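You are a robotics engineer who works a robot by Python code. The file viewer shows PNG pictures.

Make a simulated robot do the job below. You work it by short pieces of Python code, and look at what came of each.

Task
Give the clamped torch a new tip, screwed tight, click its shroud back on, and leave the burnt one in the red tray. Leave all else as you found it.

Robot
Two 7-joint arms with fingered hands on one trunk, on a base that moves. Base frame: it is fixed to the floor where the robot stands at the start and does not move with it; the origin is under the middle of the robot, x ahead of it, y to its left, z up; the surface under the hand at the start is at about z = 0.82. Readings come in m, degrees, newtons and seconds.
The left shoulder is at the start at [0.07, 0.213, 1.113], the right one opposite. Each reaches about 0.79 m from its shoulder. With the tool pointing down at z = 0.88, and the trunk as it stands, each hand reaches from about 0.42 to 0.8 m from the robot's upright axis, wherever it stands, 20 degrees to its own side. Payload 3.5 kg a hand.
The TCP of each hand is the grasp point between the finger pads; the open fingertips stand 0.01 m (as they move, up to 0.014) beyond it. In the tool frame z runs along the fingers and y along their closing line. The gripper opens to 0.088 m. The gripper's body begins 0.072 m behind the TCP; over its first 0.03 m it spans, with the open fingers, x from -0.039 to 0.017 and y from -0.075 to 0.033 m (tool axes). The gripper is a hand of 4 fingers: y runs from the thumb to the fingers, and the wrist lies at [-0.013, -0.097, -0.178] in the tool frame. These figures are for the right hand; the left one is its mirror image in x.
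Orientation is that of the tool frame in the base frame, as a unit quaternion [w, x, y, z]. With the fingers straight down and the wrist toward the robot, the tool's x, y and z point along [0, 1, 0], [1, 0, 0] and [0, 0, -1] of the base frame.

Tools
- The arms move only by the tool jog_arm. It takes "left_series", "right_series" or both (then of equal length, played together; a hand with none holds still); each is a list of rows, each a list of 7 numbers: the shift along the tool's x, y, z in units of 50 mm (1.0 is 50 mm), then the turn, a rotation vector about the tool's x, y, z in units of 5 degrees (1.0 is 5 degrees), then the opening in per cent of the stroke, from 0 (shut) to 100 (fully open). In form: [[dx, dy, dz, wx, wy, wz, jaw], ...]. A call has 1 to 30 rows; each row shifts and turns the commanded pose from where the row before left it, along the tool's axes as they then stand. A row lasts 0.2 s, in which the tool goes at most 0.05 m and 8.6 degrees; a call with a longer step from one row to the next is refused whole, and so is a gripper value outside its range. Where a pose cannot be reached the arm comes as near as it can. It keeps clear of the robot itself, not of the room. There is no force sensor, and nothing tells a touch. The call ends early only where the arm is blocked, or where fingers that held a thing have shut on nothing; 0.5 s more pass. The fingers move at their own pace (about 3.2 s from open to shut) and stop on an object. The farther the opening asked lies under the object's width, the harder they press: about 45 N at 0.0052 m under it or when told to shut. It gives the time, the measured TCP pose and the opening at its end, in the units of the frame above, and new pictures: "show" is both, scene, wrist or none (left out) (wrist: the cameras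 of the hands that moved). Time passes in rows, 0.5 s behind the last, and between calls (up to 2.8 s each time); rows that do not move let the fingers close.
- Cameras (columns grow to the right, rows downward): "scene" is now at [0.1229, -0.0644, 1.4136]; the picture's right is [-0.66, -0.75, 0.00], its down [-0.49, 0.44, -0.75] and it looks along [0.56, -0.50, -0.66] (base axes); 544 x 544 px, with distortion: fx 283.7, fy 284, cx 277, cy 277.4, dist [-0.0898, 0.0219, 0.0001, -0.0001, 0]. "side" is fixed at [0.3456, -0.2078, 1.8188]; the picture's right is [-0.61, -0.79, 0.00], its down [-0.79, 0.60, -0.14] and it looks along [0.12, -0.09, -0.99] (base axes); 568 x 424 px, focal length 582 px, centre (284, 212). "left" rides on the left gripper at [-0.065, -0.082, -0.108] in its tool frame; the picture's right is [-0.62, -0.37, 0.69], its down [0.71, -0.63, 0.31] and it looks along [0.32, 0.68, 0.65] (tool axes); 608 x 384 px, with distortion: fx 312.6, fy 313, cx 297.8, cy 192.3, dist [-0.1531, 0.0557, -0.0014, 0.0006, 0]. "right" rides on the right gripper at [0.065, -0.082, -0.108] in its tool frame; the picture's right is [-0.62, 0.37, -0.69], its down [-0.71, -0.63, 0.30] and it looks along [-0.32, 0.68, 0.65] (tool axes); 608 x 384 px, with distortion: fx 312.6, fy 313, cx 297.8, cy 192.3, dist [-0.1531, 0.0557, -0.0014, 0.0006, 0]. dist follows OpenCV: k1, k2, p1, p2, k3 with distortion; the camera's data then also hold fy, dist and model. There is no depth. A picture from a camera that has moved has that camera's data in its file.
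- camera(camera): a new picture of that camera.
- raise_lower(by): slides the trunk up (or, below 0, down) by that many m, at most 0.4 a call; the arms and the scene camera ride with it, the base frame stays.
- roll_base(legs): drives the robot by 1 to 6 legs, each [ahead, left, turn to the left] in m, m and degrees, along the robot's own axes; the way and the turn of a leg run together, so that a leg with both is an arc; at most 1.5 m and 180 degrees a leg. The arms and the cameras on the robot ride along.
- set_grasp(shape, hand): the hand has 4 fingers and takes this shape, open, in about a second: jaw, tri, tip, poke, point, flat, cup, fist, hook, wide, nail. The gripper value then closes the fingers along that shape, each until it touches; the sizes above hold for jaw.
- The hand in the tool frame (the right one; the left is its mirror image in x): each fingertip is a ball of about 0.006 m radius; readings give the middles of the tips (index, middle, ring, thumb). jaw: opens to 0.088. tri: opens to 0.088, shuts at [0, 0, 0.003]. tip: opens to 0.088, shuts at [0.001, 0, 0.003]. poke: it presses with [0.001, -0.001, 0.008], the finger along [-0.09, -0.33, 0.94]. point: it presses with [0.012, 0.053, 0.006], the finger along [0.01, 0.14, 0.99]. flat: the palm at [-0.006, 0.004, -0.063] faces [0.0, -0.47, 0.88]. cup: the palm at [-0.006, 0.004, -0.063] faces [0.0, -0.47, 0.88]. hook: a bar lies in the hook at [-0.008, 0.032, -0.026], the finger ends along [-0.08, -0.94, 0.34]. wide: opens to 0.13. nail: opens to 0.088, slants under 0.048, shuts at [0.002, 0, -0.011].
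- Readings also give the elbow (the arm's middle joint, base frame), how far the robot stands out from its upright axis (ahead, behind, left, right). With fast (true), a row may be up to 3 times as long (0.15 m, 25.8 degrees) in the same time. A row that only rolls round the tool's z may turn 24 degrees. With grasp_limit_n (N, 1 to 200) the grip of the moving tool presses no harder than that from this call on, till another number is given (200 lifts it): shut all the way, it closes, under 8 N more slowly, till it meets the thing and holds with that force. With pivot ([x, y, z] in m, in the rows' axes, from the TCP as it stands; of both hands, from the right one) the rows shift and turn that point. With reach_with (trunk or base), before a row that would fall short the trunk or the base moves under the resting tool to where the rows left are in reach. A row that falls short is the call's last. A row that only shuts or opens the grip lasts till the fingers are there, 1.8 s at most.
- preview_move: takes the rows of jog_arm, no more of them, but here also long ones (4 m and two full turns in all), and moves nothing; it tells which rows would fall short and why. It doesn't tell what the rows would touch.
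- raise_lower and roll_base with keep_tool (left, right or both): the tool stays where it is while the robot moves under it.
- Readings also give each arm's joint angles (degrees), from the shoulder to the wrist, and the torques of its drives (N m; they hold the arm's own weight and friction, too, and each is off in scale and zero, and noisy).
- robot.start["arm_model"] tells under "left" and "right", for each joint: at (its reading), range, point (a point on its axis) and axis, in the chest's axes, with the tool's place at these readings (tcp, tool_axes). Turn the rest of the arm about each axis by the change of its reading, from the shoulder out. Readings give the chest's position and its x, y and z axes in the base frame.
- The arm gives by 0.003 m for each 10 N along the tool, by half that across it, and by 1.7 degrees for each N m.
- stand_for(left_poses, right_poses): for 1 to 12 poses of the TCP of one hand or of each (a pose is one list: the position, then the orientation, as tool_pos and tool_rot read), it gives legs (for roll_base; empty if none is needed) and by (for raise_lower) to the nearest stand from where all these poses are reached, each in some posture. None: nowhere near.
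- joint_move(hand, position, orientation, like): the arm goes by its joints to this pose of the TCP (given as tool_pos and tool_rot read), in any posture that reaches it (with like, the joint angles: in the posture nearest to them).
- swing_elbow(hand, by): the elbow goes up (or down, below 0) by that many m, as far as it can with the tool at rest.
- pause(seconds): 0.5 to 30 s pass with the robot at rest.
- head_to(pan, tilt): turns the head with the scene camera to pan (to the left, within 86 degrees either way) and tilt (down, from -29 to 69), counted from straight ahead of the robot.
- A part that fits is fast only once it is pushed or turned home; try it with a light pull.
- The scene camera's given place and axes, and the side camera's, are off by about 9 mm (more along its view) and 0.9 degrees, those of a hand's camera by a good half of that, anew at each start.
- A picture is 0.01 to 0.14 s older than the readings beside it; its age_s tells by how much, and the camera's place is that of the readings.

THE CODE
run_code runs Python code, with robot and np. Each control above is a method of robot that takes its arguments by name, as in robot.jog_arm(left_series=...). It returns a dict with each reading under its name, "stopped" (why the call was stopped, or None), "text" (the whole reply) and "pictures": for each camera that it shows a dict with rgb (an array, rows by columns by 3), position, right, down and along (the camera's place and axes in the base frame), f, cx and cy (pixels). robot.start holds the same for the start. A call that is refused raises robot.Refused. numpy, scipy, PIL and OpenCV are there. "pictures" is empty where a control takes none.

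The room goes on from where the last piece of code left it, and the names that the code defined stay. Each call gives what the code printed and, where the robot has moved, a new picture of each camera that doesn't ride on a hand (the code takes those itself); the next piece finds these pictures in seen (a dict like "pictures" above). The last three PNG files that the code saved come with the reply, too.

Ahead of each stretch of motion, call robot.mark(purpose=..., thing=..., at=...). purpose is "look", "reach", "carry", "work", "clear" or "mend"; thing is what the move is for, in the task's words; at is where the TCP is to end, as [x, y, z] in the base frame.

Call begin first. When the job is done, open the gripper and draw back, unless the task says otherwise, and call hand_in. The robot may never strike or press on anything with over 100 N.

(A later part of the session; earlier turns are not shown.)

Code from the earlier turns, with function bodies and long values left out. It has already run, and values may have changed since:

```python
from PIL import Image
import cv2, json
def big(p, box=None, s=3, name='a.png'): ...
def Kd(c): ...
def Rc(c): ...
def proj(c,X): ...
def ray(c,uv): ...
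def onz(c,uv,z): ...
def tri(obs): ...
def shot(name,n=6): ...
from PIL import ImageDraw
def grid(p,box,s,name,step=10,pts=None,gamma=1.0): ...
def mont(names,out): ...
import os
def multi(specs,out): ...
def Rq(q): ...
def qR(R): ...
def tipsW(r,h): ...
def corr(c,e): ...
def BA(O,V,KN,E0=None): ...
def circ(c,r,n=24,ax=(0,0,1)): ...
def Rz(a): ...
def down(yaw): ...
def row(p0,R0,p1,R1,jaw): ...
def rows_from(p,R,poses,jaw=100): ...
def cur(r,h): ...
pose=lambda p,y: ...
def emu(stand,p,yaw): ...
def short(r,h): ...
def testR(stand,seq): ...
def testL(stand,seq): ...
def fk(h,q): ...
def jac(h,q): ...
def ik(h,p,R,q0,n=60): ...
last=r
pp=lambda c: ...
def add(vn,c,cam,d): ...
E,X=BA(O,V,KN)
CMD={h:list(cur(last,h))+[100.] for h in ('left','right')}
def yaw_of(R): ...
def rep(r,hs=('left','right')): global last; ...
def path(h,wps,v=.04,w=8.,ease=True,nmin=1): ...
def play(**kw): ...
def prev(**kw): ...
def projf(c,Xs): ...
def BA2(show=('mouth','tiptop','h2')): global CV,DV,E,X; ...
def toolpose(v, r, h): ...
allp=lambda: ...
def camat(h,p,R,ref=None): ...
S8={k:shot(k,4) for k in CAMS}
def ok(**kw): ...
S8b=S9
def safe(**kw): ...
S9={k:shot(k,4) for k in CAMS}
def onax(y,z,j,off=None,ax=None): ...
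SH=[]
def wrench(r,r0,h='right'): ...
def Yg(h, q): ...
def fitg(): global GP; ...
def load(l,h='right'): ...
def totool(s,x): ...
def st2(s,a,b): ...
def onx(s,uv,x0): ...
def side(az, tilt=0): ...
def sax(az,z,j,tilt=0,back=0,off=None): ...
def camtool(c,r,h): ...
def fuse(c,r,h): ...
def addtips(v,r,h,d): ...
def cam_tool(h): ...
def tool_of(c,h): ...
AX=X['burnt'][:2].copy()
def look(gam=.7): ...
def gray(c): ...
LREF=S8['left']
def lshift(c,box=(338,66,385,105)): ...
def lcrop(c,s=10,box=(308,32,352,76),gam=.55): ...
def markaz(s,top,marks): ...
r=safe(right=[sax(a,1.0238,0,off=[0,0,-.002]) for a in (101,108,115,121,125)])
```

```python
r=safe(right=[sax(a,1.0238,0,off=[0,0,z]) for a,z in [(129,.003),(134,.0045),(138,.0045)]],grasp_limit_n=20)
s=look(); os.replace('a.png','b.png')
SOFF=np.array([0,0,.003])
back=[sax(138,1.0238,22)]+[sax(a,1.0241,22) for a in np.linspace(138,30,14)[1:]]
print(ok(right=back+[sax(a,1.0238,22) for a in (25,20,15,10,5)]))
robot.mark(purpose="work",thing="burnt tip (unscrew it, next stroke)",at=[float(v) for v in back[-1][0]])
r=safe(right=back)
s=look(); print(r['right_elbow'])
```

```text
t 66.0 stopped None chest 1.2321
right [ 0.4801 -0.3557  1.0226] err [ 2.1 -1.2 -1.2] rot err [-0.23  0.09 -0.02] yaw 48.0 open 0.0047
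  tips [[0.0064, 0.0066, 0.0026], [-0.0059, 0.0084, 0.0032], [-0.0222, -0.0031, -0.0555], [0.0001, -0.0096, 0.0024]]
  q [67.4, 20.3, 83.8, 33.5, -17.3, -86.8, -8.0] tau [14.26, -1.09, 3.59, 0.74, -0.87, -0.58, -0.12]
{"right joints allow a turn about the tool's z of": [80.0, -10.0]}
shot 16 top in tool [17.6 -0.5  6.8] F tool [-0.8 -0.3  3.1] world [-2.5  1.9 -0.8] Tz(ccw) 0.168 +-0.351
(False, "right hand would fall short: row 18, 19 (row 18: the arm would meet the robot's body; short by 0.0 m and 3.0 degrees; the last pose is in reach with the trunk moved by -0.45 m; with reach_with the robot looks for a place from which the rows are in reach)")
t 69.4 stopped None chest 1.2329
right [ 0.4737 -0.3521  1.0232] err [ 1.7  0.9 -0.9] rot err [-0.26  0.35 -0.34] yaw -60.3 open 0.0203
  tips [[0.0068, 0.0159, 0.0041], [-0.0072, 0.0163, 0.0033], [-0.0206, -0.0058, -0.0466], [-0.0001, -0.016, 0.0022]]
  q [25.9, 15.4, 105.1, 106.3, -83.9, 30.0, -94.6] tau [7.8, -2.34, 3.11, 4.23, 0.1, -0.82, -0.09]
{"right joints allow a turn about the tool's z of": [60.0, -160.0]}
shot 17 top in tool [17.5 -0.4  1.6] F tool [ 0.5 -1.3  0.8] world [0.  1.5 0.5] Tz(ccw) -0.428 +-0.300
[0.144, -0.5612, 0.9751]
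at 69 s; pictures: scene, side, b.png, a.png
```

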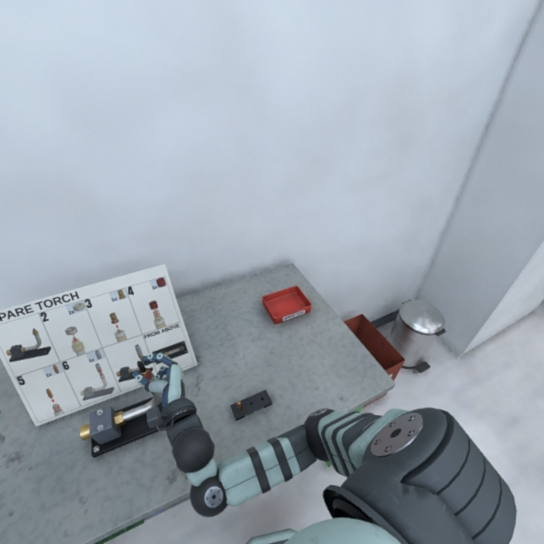

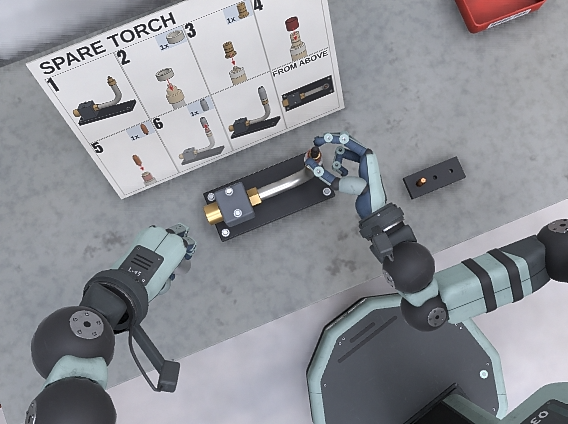

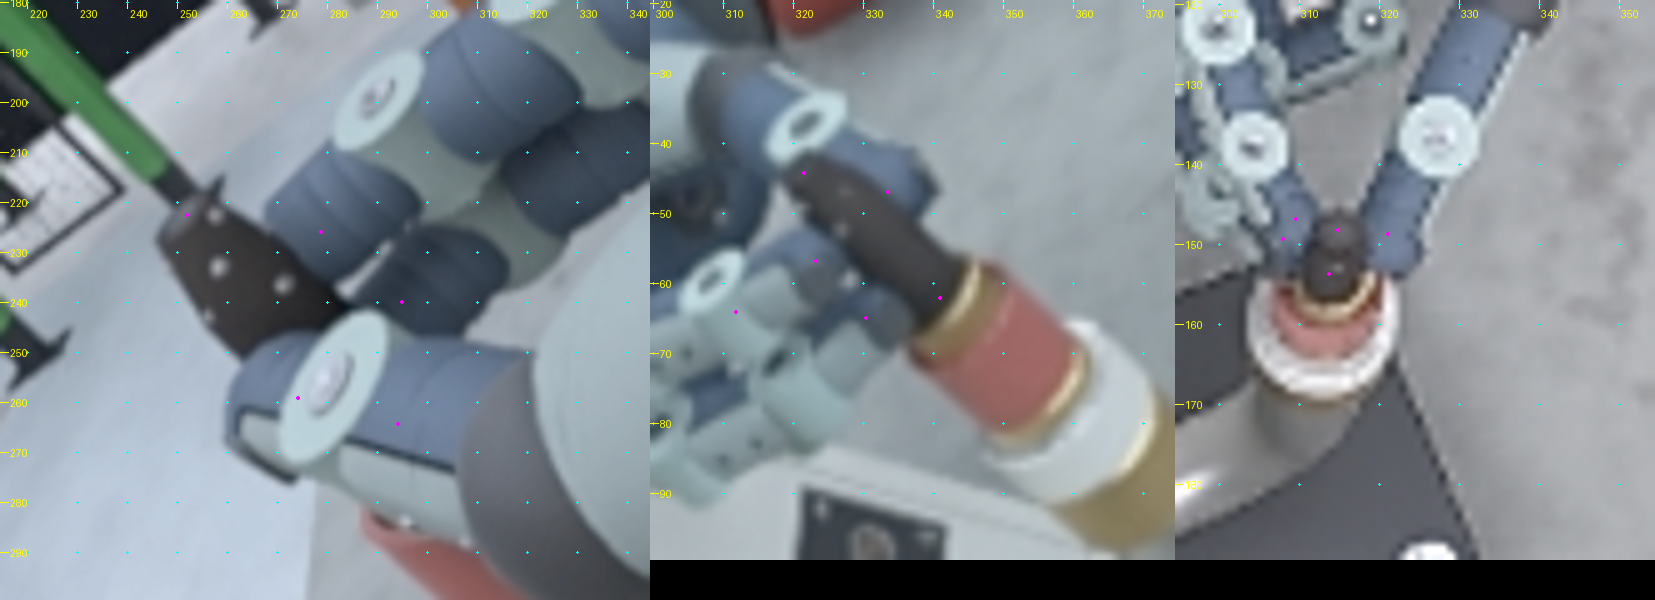

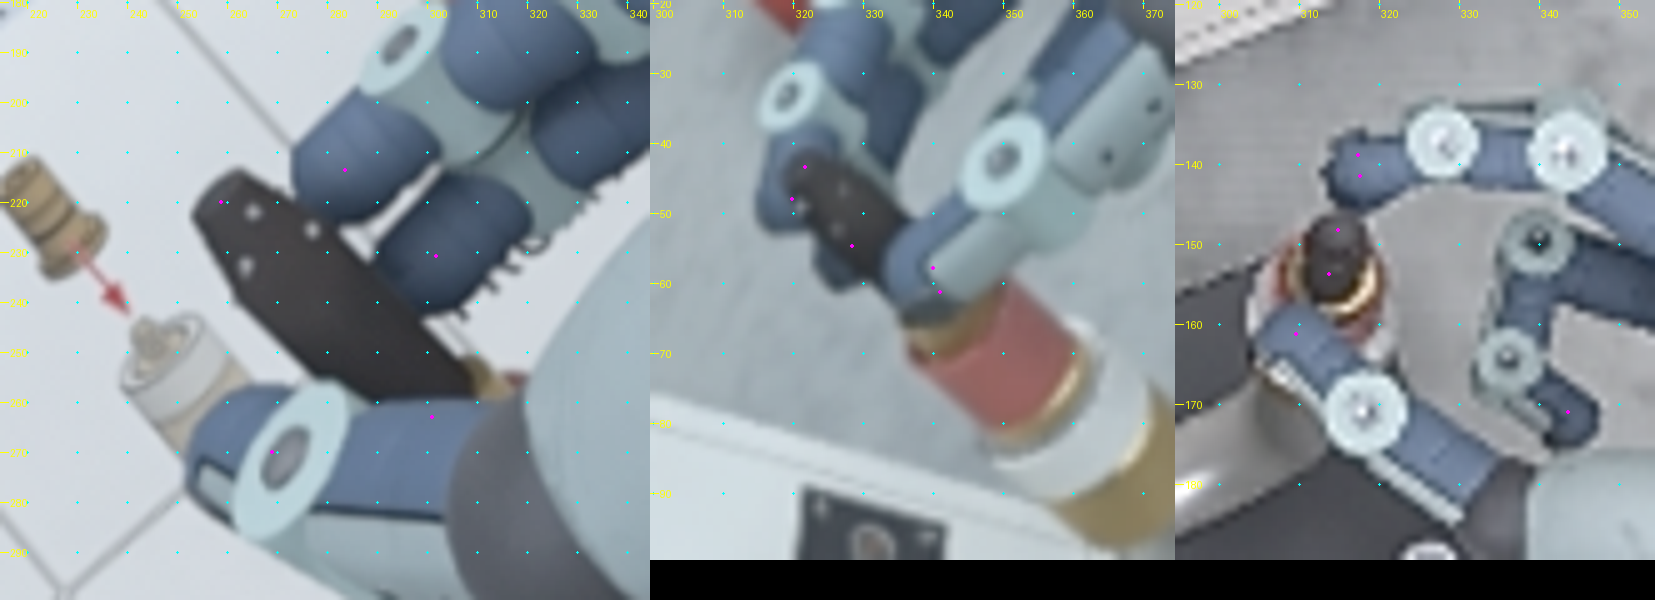

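```python
CMD['right'][0]=CMD['right'][0]+[.0008,.0004,-.0003]
def arc(a0,a1,w=8.3):
    n=int(np.ceil(abs(a1-a0)/w))+1; wt=np.ones(n); wt[0]=wt[-1]=.5; return a0+(a1-a0)*np.cumsum(wt)/wt.sum()
zg=1.0240
r=safe(right=[sax(28,zg,20),sax(28,zg,18),sax(28,zg,0)]+[sax(a,zg+.002*((a-28)/107)**2,0) for a in arc(28,135)],grasp_limit_n=15)
s=look()
```

```text
t 73.5 stopped None chest 1.2324
right [ 0.478  -0.355   1.0257] err [ 1.3 -1.4 -0.3] rot err [-0.04  0.11 -0.33] yaw 44.7 open 0.0107
  tips [[0.0064, 0.0101, 0.0035], [-0.0077, 0.0096, 0.0028], [-0.0215, -0.0036, -0.0558], [0.0002, -0.0092, 0.0008]]
  q [69.0, 26.7, 88.1, 45.7, 6.5, -78.2, -28.5] tau [15.61, 0.17, 5.17, 0.61, -0.97, -0.28, 0.09]
{"right joints allow a turn about the tool's z of": [80.0, -20.0]}
shot 18 top in tool [14.8  0.1  4.7] F tool [ 0.7  2.3 -0.7] world [2.1 1.2 0.7] Tz(ccw) 0.388 +-0.392
at 73 s; pictures: scene, side, a.png
```

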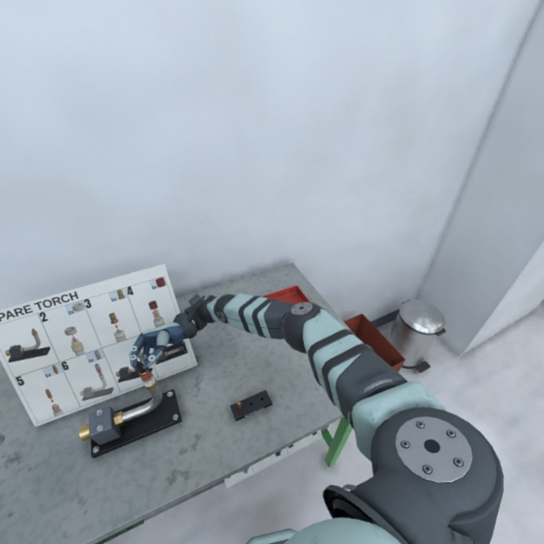

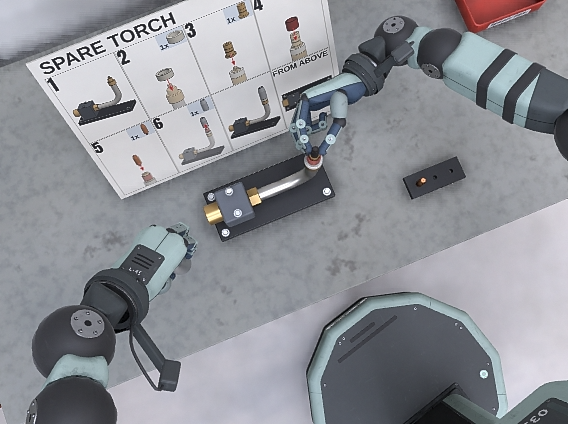

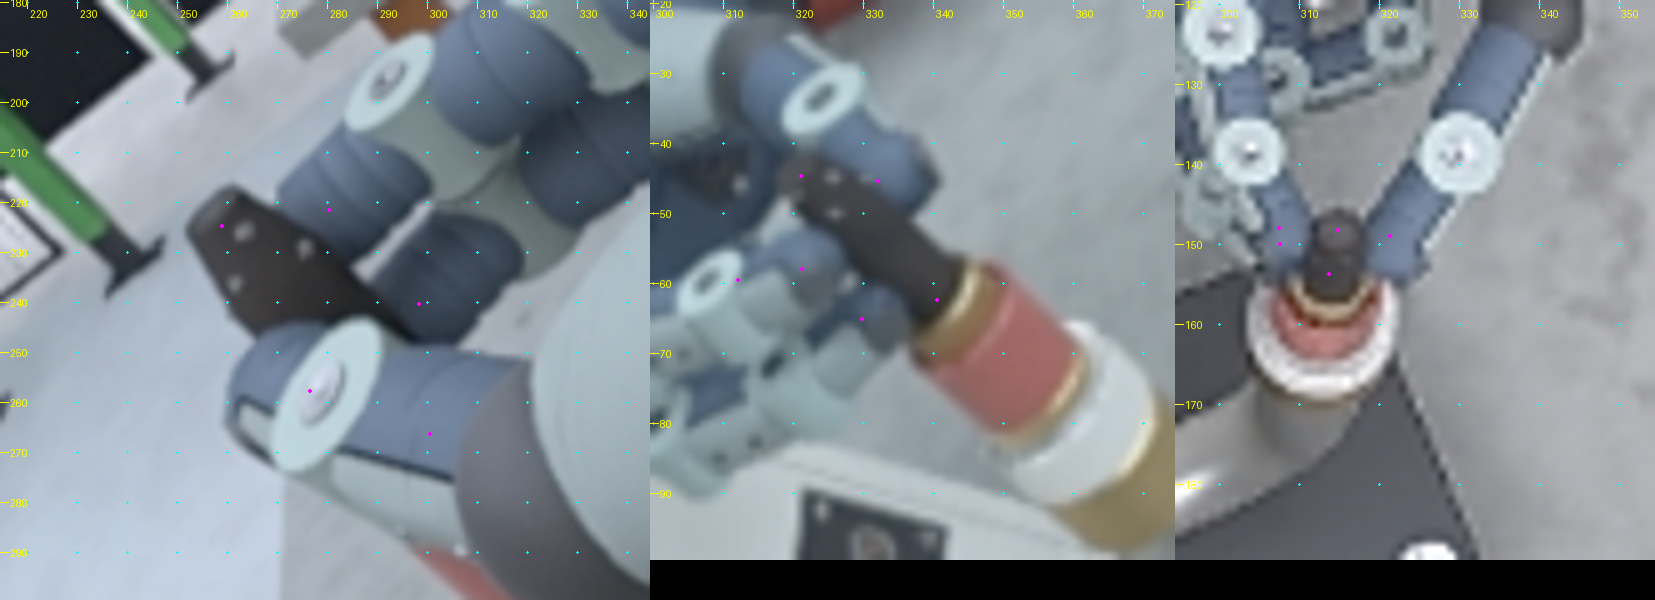

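```python
def lshift(c,box=(348,76,400,125)):
    a=gray(LREF)[box[1]:box[3],box[0]:box[2]]; b=gray(c)
    res=cv2.matchTemplate(b[box[1]-12:box[3]+12,box[0]-12:box[2]+12],a,cv2.TM_CCOEFF_NORMED); _,_,_,l=cv2.minMaxLoc(res)
    W=np.array([[1,0,box[0]+l[0]-12],[0,1,box[1]+l[1]-12]],np.float32)
    try: _,W=cv2.findTransformECC(a,b,W,cv2.MOTION_TRANSLATION,(3,50,1e-5),None,1)
    except Exception as e: pass
    return W[:,2]-box[:2]
def unstroke(zg,lift=.0025):
    z0=CMD['right'][0][2]
    safe(right=[sax(135,z0,21)]+[sax(a,zg+(z0-zg)*(a-28)/107,21) for a in arc(135,28)]+[sax(28,zg,21),sax(28,zg,0)])
    s0=look(); os.replace('a.png','b.png')
    safe(right=[sax(a,zg+lift*((a-28)/107)**2,0) for a in arc(28,135)])
    s=look()
    Image.fromarray(np.hstack([lcrop(c) for c in (S8['left'],s0['left'],s['left'])])).save('c.png')
unstroke(1.0245)
```

```text
t 78.9 stopped None chest 1.2337
right [ 0.472  -0.3524  1.0234] err [ 0.   0.5 -1.1] rot err [ 0.08  0.35 -0.01] yaw -62.0 open 0.0058
  tips [[0.0076, 0.0092, 0.0043], [-0.0066, 0.0097, 0.0027], [-0.0207, -0.0059, -0.0502], [0.0, -0.0094, 0.0021]]
  q [17.1, 10.4, 116.3, 107.3, -76.0, 23.7, -99.6] tau [6.91, -3.31, 1.68, 4.71, 0.51, -0.78, -0.06]
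{"right joints allow a turn about the tool's z of": [70.0, -150.0]}
shot 19 top in tool [16.3  0.2  3.2] F tool [ 0.5 -1.8  0.9] world [-0.1  2.   0.5] Tz(ccw) -0.248 +-0.293
t 82.2 stopped None chest 1.2332
right [ 0.4771 -0.3538  1.026 ] err [ 0.4 -0.2 -1. ] rot err [ 0.    0.   -0.08] yaw 44.9 open 0.0062
  tips [[0.0075, 0.0085, 0.0034], [-0.0083, 0.0101, 0.0029], [-0.0209, -0.0042, -0.0553], [0.0, -0.0094, 0.0021]]
  q [69.5, 25.6, 90.9, 43.7, 18.7, -78.9, -38.5] tau [15.76, 2.12, 5.46, 0.65, -0.93, -1.08, 0.02]
{"right joints allow a turn about the tool's z of": [80.0, -20.0]}
shot 20 top in tool [15.   0.2  3.8] F tool [ 2.8 -3.  -1. ] world [-1.4 -2.9  2.8] Tz(ccw) -0.055 +-0.393
at 82 s; pictures: scene, side, b.png, a.png, c.png
```

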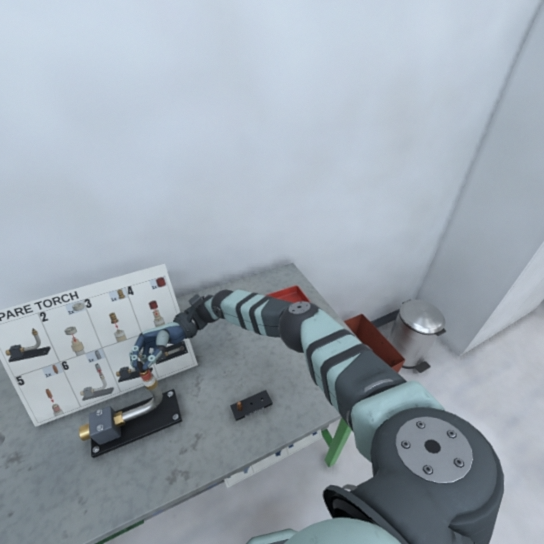

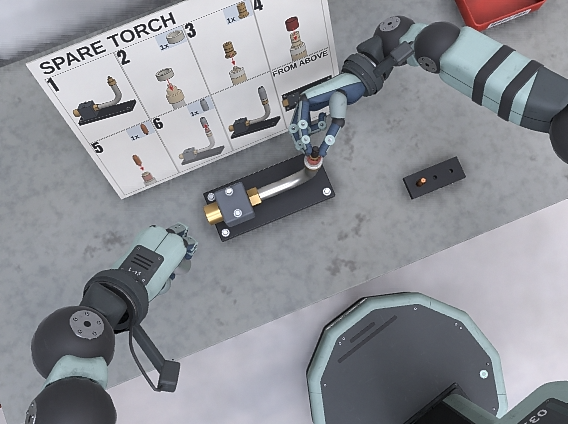

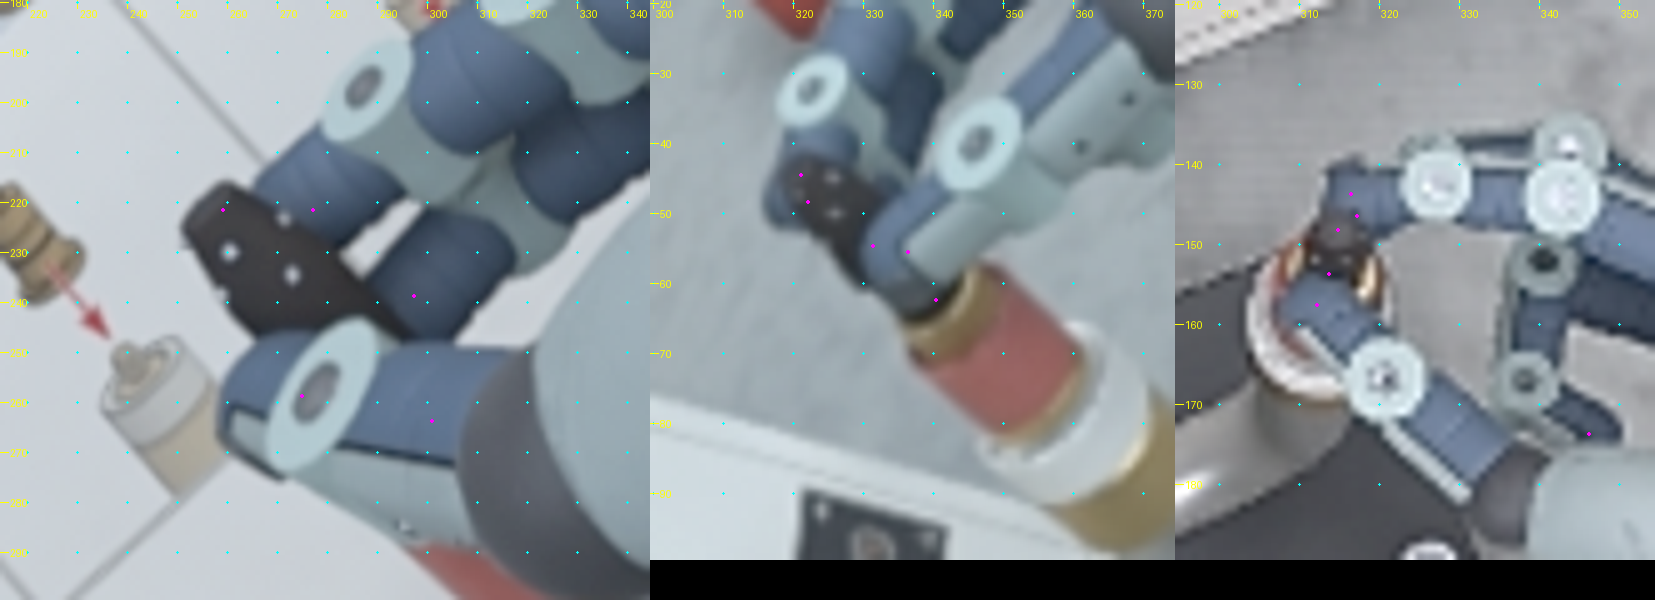

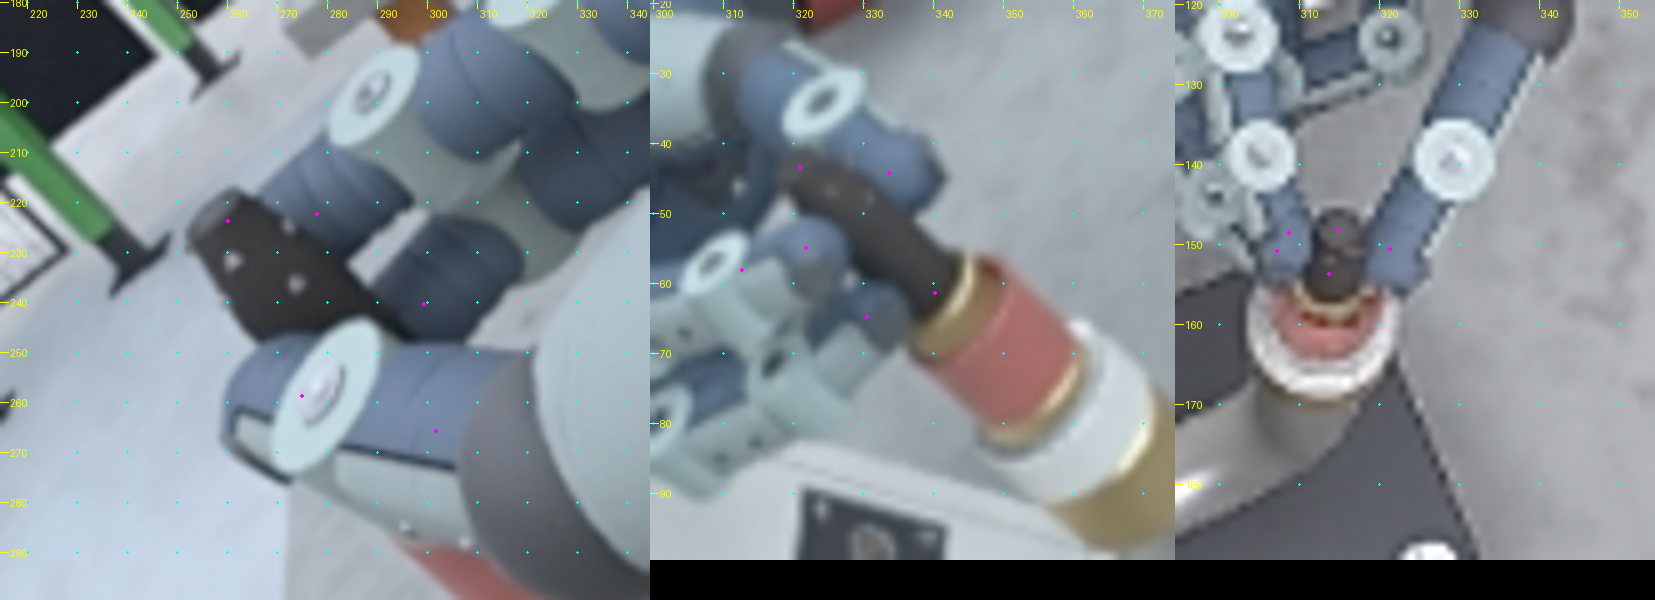

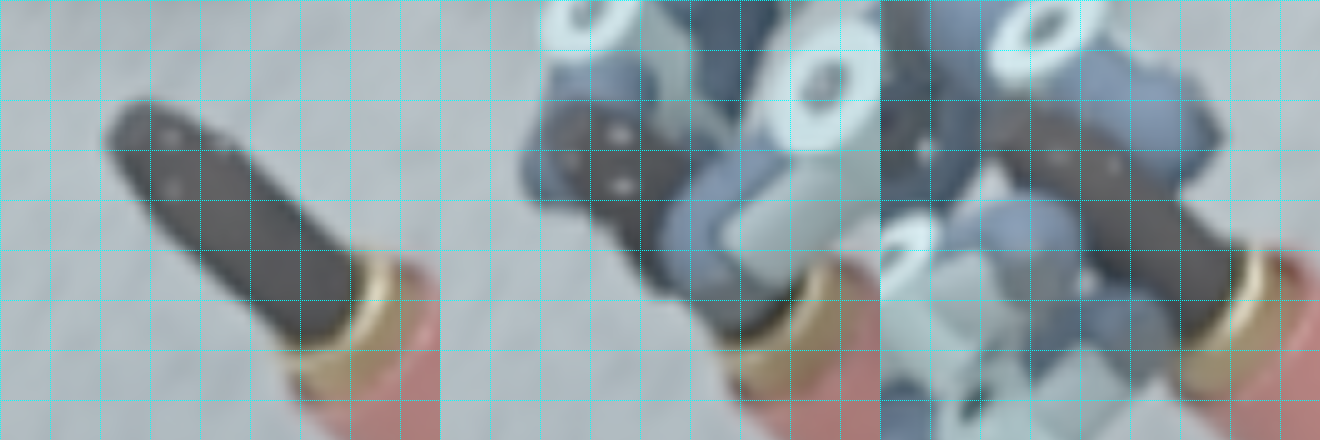

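```python
def lcrop2(c,s=12,box=(330,52,374,100),gam=.8,gridon=True):
    d=lshift(c,(358,80,410,130)); M=np.array([[1/s,0,box[0]+d[0]-.5+.5/s],[0,1/s,box[1]+d[1]-.5+.5/s]])
    im=cv2.warpAffine(c['rgbf'].astype(np.float32),M,((box[2]-box[0])*s,(box[3]-box[1])*s),flags=cv2.INTER_CUBIC|cv2.WARP_INVERSE_MAP)
    im=(255*np.clip(im/255,0,1)**gam).astype(np.uint8)
    if gridon: im[::5*s,::3]=(0,255,255); im[::3,::5*s]=(0,255,255)
    return im
Image.fromarray(np.vstack([np.hstack([lcrop2(c) for c in (S8['left'],SH[12]['left'],SH[16]['left'])]),np.hstack([lcrop2(SH[i]['left']) for i in (18,19,20)])])).save('a.png')
multi([(SH[i]['right'],(275,265,395,370),4) for i in (12,16,18,20)],'b.png')
multi([(SH[i]['side'],(300,142,328,174),12) for i in (9,12,16,18,20)],'c.png')
```

```text
Traceback (most recent call last):
  File "code55", line 10, in <module>
    multi([(SH[i]['side'],(300,142,328,174),12) for i in (9,12,16,18,20)],'c.png')
            ~~~~~^^^^^^^^
KeyError: 'side'
at 82 s; pictures: a.png, b.png
```

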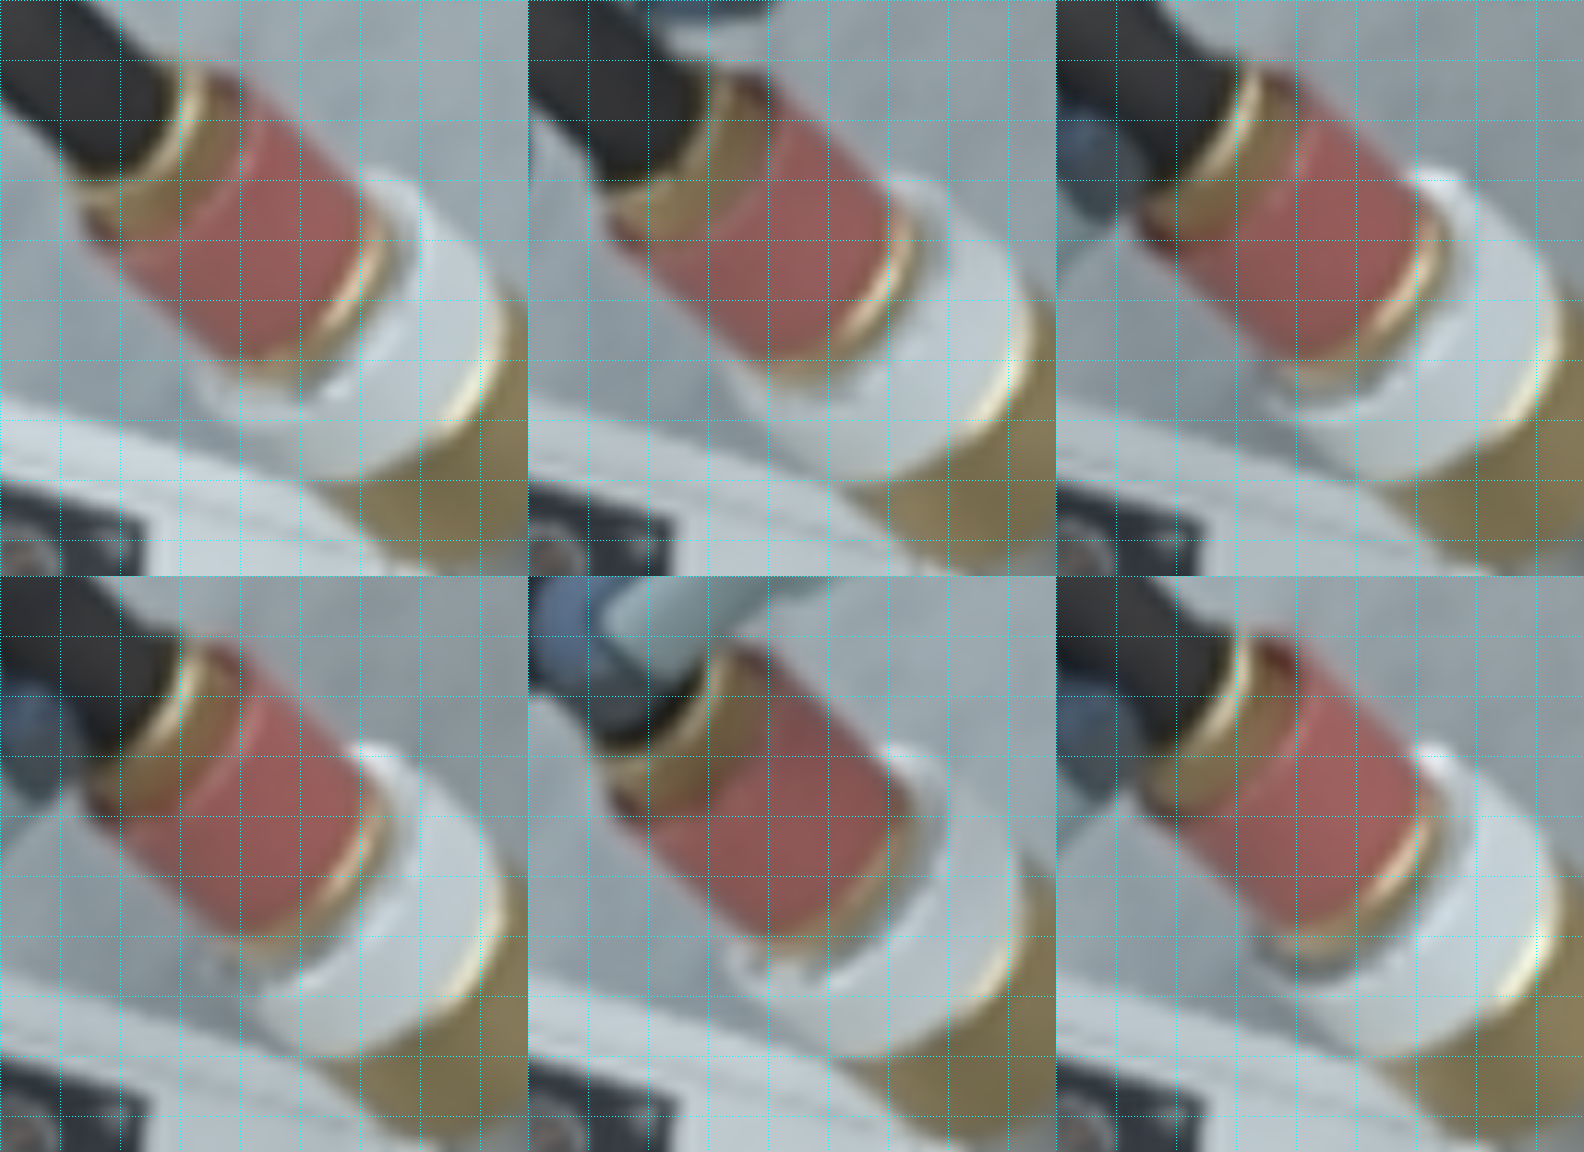

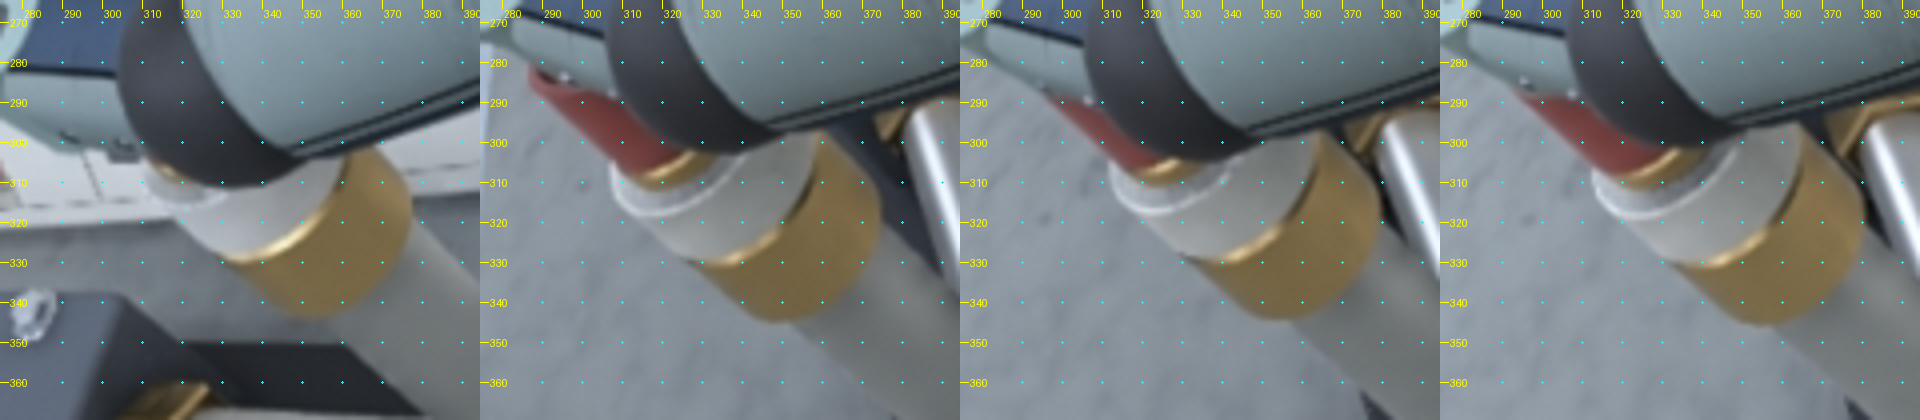

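```python
def rect(c,z0=.955,z1=1.05,w=.018,res=.0001,shift=(0,0),ax=None,gam=.8):
    ax=AX if ax is None else ax
    d=np.r_[ax,0]-c['position']; d[2]=0; d/=np.linalg.norm(d); u=np.cross(d,[0,0,1])
    zz=np.arange(z1,z0,-res); uu=np.arange(-w,w,res)
    Pw=np.r_[ax,0]+uu[None,:,None]*u+zz[:,None,None]*np.array([0,0,1.])
    uv=(projf(c,Pw.reshape(-1,3))+shift).reshape(len(zz),len(uu),2).astype(np.float32)
    im=cv2.remap(c['rgbf'].astype(np.float32),uv[...,0],uv[...,1],cv2.INTER_CUBIC)
    return (255*np.clip(im/255,0,1)**gam).astype(np.uint8)
def ruled(im,z1=1.05,res=.0001,step=.005):
    im=Image.fromarray(im); d=ImageDraw.Draw(im); n=int(round(step/res))
    for k in range(0,im.height,n):
        d.point([(x,k) for x in range(0,im.width,4)],fill=(0,255,255)); d.text((2,k),'%.0f'%((z1-k*res)*1000),fill=(255,255,0))
    return im
cL=dict(CV['left8']); d8=lshift(S8b['left'],(358,80,410,130))
def lrect(c,**k): return rect(dict(cL,rgbf=c['rgbf']),shift=lshift(c,(358,80,410,130))-d8,**k)
hi=shot('left',16); hir=fuse(shot('right',16),last,'right')
ruled(np.hstack([lrect(c) for c in (S8['left'],SH[12]['left'],SH[16]['left'],SH[18]['left'],hi)])).save('a.png')
ruled(np.hstack([rect(corr(c,E['right'])) for c in (SH[13]['right'],SH[15]['right'],SH[16]['right'],SH[18]['right'],hir)])).save('b.png')
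```

```text
at 82 s; pictures: a.png, b.png
```

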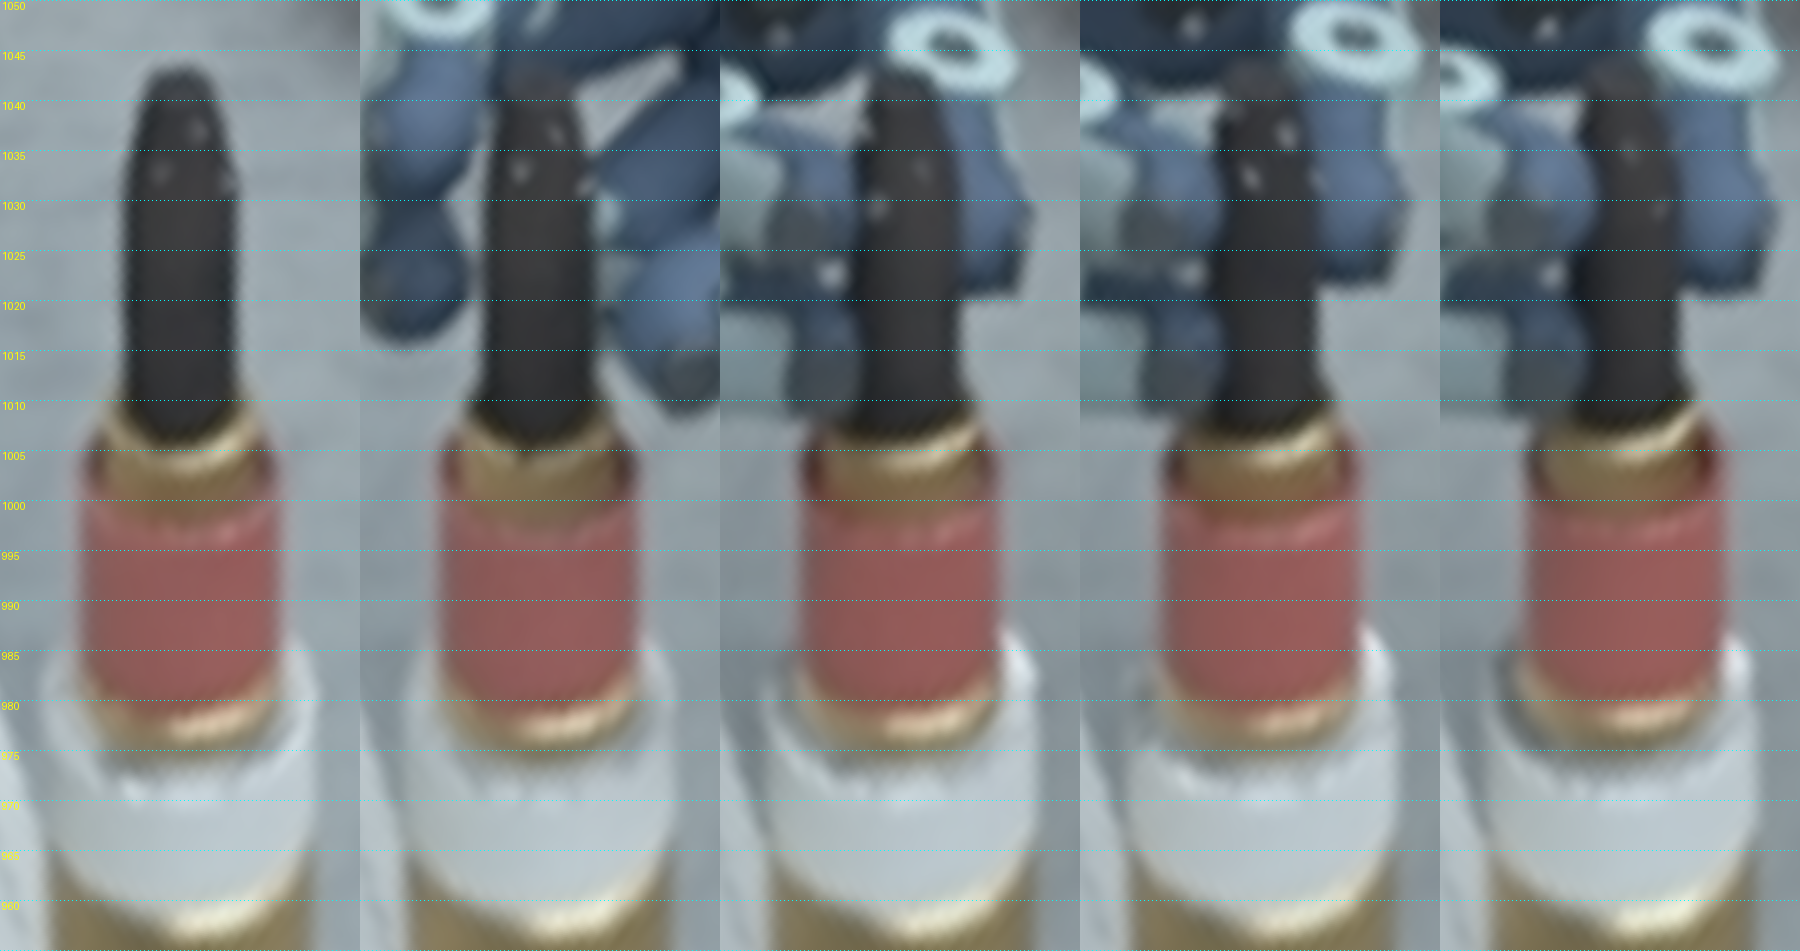

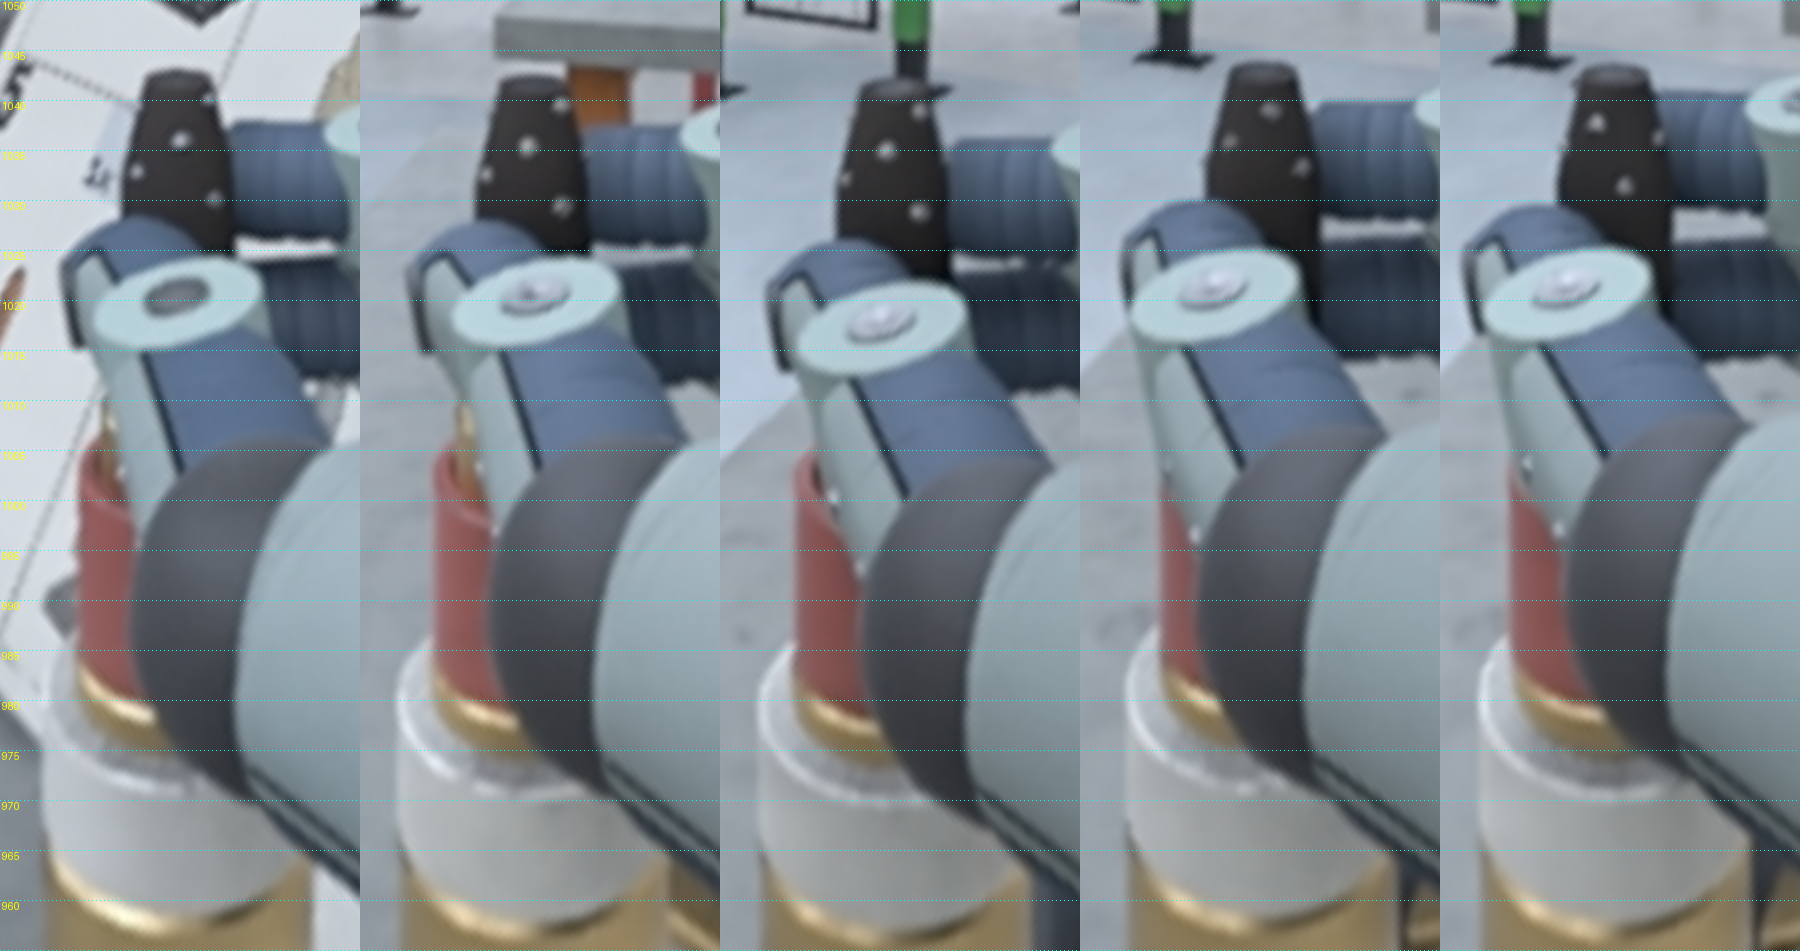

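```python
from scipy.ndimage import gaussian_filter1d
def edges(im,z1=1.05,res=.0001,half=30):
    mid=im.shape[1]//2; pr=im[:,mid-half:mid+half].astype(float).mean(1); z=(z1-np.arange(len(pr))*res)*1000
    def cen(sig,a,b,sg):
        g=sg*gaussian_filter1d(sig,3,order=1); k=(z<=a)&(z>=b); w=np.clip(g[k]-.3*g[k].max(),0,None); return (w*z[k]).sum()/w.sum()
    rg=pr[:,0]-pr[:,1]; yb=(pr[:,0]+pr[:,1])/2-pr[:,2]; L=pr.mean(1)
    return dict(tipbase=cen(L,1011,1003,1),slv_top=cen(rg,1003,994,1),slv_bot=cen(pr[:,1],984,977,1),ring=cen(pr[:,2],961,953,-1),ringc=cen(yb,964,955,1))
for nm,c in [('S8',S8['left']),('S8b',S8b['left']),('S9',S9['left'])]+[(i,SH[i]['left']) for i in range(len(SH))]+[('hi',hi)]:
    e=edges(lrect(c,z0=.945,gam=1)); b=(e['ring']+e['ringc'])/2; print(nm,{k:round(v-b,2) for k,v in e.items()},round(b,2))
```

```text
S8 {'tipbase': np.float64(47.52), 'slv_top': np.float64(40.09), 'slv_bot': np.float64(20.69), 'ring': np.float64(-1.13), 'ringc': np.float64(1.13)} 957.76
S8b {'tipbase': np.float64(47.47), 'slv_top': np.float64(40.29), 'slv_bot': np.float64(20.75), 'ring': np.float64(-1.01), 'ringc': np.float64(1.01)} 957.88
S9 {'tipbase': np.float64(47.51), 'slv_top': np.float64(39.75), 'slv_bot': np.float64(20.76), 'ring': np.float64(-1.09), 'ringc': np.float64(1.09)} 957.88
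0 {'tipbase': np.float64(47.52), 'slv_top': np.float64(39.31), 'slv_bot': np.float64(20.75), 'ring': np.float64(-1.0), 'ringc': np.float64(1.0)} 957.97
1 {'tipbase': np.float64(47.41), 'slv_top': np.float64(39.0), 'slv_bot': np.float64(20.61), 'ring': np.float64(-0.92), 'ringc': np.float64(0.92)} 957.82
2 {'tipbase': np.float64(47.56), 'slv_top': np.float64(39.82), 'slv_bot': np.float64(20.76), 'ring': np.float64(-1.06), 'ringc': np.float64(1.06)} 957.91
3 {'tipbase': np.float64(47.53), 'slv_top': np.float64(39.68), 'slv_bot': np.float64(20.77), 'ring': np.float64(-1.15), 'ringc': np.float64(1.15)} 957.99
4 {'tipbase': np.float64(47.66), 'slv_top': np.float64(39.72), 'slv_bot': np.float64(20.78), 'ring': np.float64(-1.05), 'ringc': np.float64(1.05)} 957.82
5 {'tipbase': np.float64(47.43), 'slv_top': np.float64(39.79), 'slv_bot': np.float64(20.68), 'ring': np.float64(-0.76), 'ringc': np.float64(0.76)} 958.07
6 {'tipbase': np.float64(47.52), 'slv_top': np.float64(39.69), 'slv_bot': np.float64(20.75), 'ring': np.float64(-1.07), 'ringc': np.float64(1.07)} 957.92
7 {'tipbase': np.float64(47.42), 'slv_top': np.float64(39.17), 'slv_bot': np.float64(20.66), 'ring': np.float64(-0.98), 'ringc': np.float64(0.98)} 957.9
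8 {'tipbase': np.float64(47.29), 'slv_top': np.float64(39.12), 'slv_bot': np.float64(20.41), 'ring': np.float64(-0.44), 'ringc': np.float64(0.44)} 957.84
9 {'tipbase': np.float64(47.58), 'slv_top': np.float64(40.02), 'slv_bot': np.float64(20.79), 'ring': np.float64(-1.16), 'ringc': np.float64(1.16)} 957.81
10 {'tipbase': np.float64(47.35), 'slv_top': np.float64(39.84), 'slv_bot': np.float64(20.75), 'ring': np.float64(-1.11), 'ringc': np.float64(1.11)} 958.01
11 {'tipbase': np.float64(47.47), 'slv_top': np.float64(39.35), 'slv_bot': np.float64(20.86), 'ring': np.float64(-1.08), 'ringc': np.float64(1.08)} 958.18
12 {'tipbase': np.float64(47.4), 'slv_top': np.float64(38.99), 'slv_bot': np.float64(20.8), 'ring': np.float64(-1.11), 'ringc': np.float64(1.11)} 957.75
13 {'tipbase': np.float64(47.3), 'slv_top': np.float64(39.66), 'slv_bot': np.float64(20.43), 'ring': np.float64(-0.39), 'ringc': np.float64(0.39)} 957.78
14 {'tipbase': np.float64(47.65), 'slv_top': np.float64(40.23), 'slv_bot': np.float64(20.84), 'ring': np.float64(-1.19), 'ringc': np.float64(1.19)} 957.47
15 {'tipbase': np.float64(47.94), 'slv_top': np.float64(40.38), 'slv_bot': np.float64(20.93), 'ring': np.float64(-1.24), 'ringc': np.float64(1.24)} 957.47
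16 {'tipbase': np.float64(47.82), 'slv_top': np.float64(40.25), 'slv_bot': np.float64(21.06), 'ring': np.float64(-1.07), 'ringc': np.float64(1.07)} 957.7
17 {'tipbase': np.float64(45.38), 'slv_top': np.float64(40.78), 'slv_bot': np.float64(20.71), 'ring': np.float64(-0.68), 'ringc': np.float64(0.68)} 958.06
18 {'tipbase': np.float64(48.03), 'slv_top': np.float64(40.77), 'slv_bot': np.float64(21.13), 'ring': np.float64(-1.06), 'ringc': np.float64(1.06)} 957.8
19 {'tipbase': np.float64(48.18), 'slv_top': np.float64(39.44), 'slv_bot': np.float64(20.88), 'ring': np.float64(-1.02), 'ringc': np.float64(1.02)} 957.83
20 {'tipbase': np.float64(48.49), 'slv_top': np.float64(40.53), 'slv_bot': np.float64(21.65), 'ring': np.float64(-1.06), 'ringc': np.float64(1.06)} 957.91
hi {'tipbase': np.float64(48.47), 'slv_top': np.float64(40.44), 'slv_bot': np.float64(21.64), 'ring': np.float64(-1.08), 'ringc': np.float64(1.08)} 957.91
at 82 s; pictures: none, as the robot has not moved
```

```python
robot.mark(purpose="mend",thing="torch's brass tip holder (screw it back in)",at=[float(v) for v in sax(28,1.0245,0)[0]])
r=safe(right=[sax(a,1.0245+.0025*((a-28)/107)**2,0) for a in arc(135,28)])
s=look(); os.replace('a.png','b.png')
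def rise(c):
    e=edges(lrect(c,z0=.945,gam=1)); b=e['ringc']-1.08; return dict(top=round(float(e['tipbase']-b-47.52),2),sleeve=round(float(e['slv_bot']-b-20.76),2))
print(rise(s['left']))
ZS=.9955
r=safe(right=[sax(28,1.0245,36)]+[sax(a,1.0245+(ZS-1.0245)*np.clip((a-40)/85,0,1),36,off=[0,0,.0035]) for a in arc(28,132)])
s=look(); print(rise(s['left']))
ruled(np.hstack([lrect(s['left']),rect(corr(s['right'],E['right']))])).save('c.png')
```

```text
t 85.6 stopped None chest 1.2333
right [ 0.4711 -0.3539  1.0251] err [-0.9 -1.   0.6] rot err [-0.04  0.16 -0.01] yaw -62.0 open 0.0053
  tips [[0.0075, 0.0085, 0.0034], [-0.0055, 0.0084, 0.0032], [-0.0209, -0.0042, -0.0553], [0.0, -0.0094, 0.0021]]
  q [14.9, 9.3, 119.3, 107.7, -73.1, 22.0, -100.5] tau [6.46, -2.55, 1.95, 3.99, 0.19, -0.44, -0.05]
{"right joints allow a turn about the tool's z of": [70.0, -150.0]}
shot 21 top in tool [16.2 -0.9  4.1] F tool [-1.2  0.4  1.6] world [ 1.6  0.4 -1.2] Tz(ccw) -0.106 +-0.287
{'top': 0.6, 'sleeve': 0.33}
t 90.1 stopped None chest 1.2328
right [ 0.4769 -0.3554  0.9963] err [-0.1 -1.3  0.8] rot err [ 0.01 -0.18  0.02] yaw 42.0 open 0.0327
  tips [[0.0075, 0.0222, 0.0029], [-0.0071, 0.0212, 0.0027], [-0.0217, -0.0068, -0.0475], [0.0002, -0.0227, 0.0027]]
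  q [66.0, 24.5, 91.5, 40.7, 17.1, -78.1, -40.3] tau [13.85, 1.54, 4.32, 0.75, -0.81, -0.37, -0.02]
{"right joints allow a turn about the tool's z of": [80.0, -10.0]}
shot 22 top in tool [44.5  0.5  5.2] F tool [-0.3 -1.2  0.4] world [-1.1 -0.5 -0.3] Tz(ccw) -0.273 +-0.392
{'top': 0.61, 'sleeve': 0.25}
at 90 s; pictures: scene, side, b.png, a.png, c.png
```

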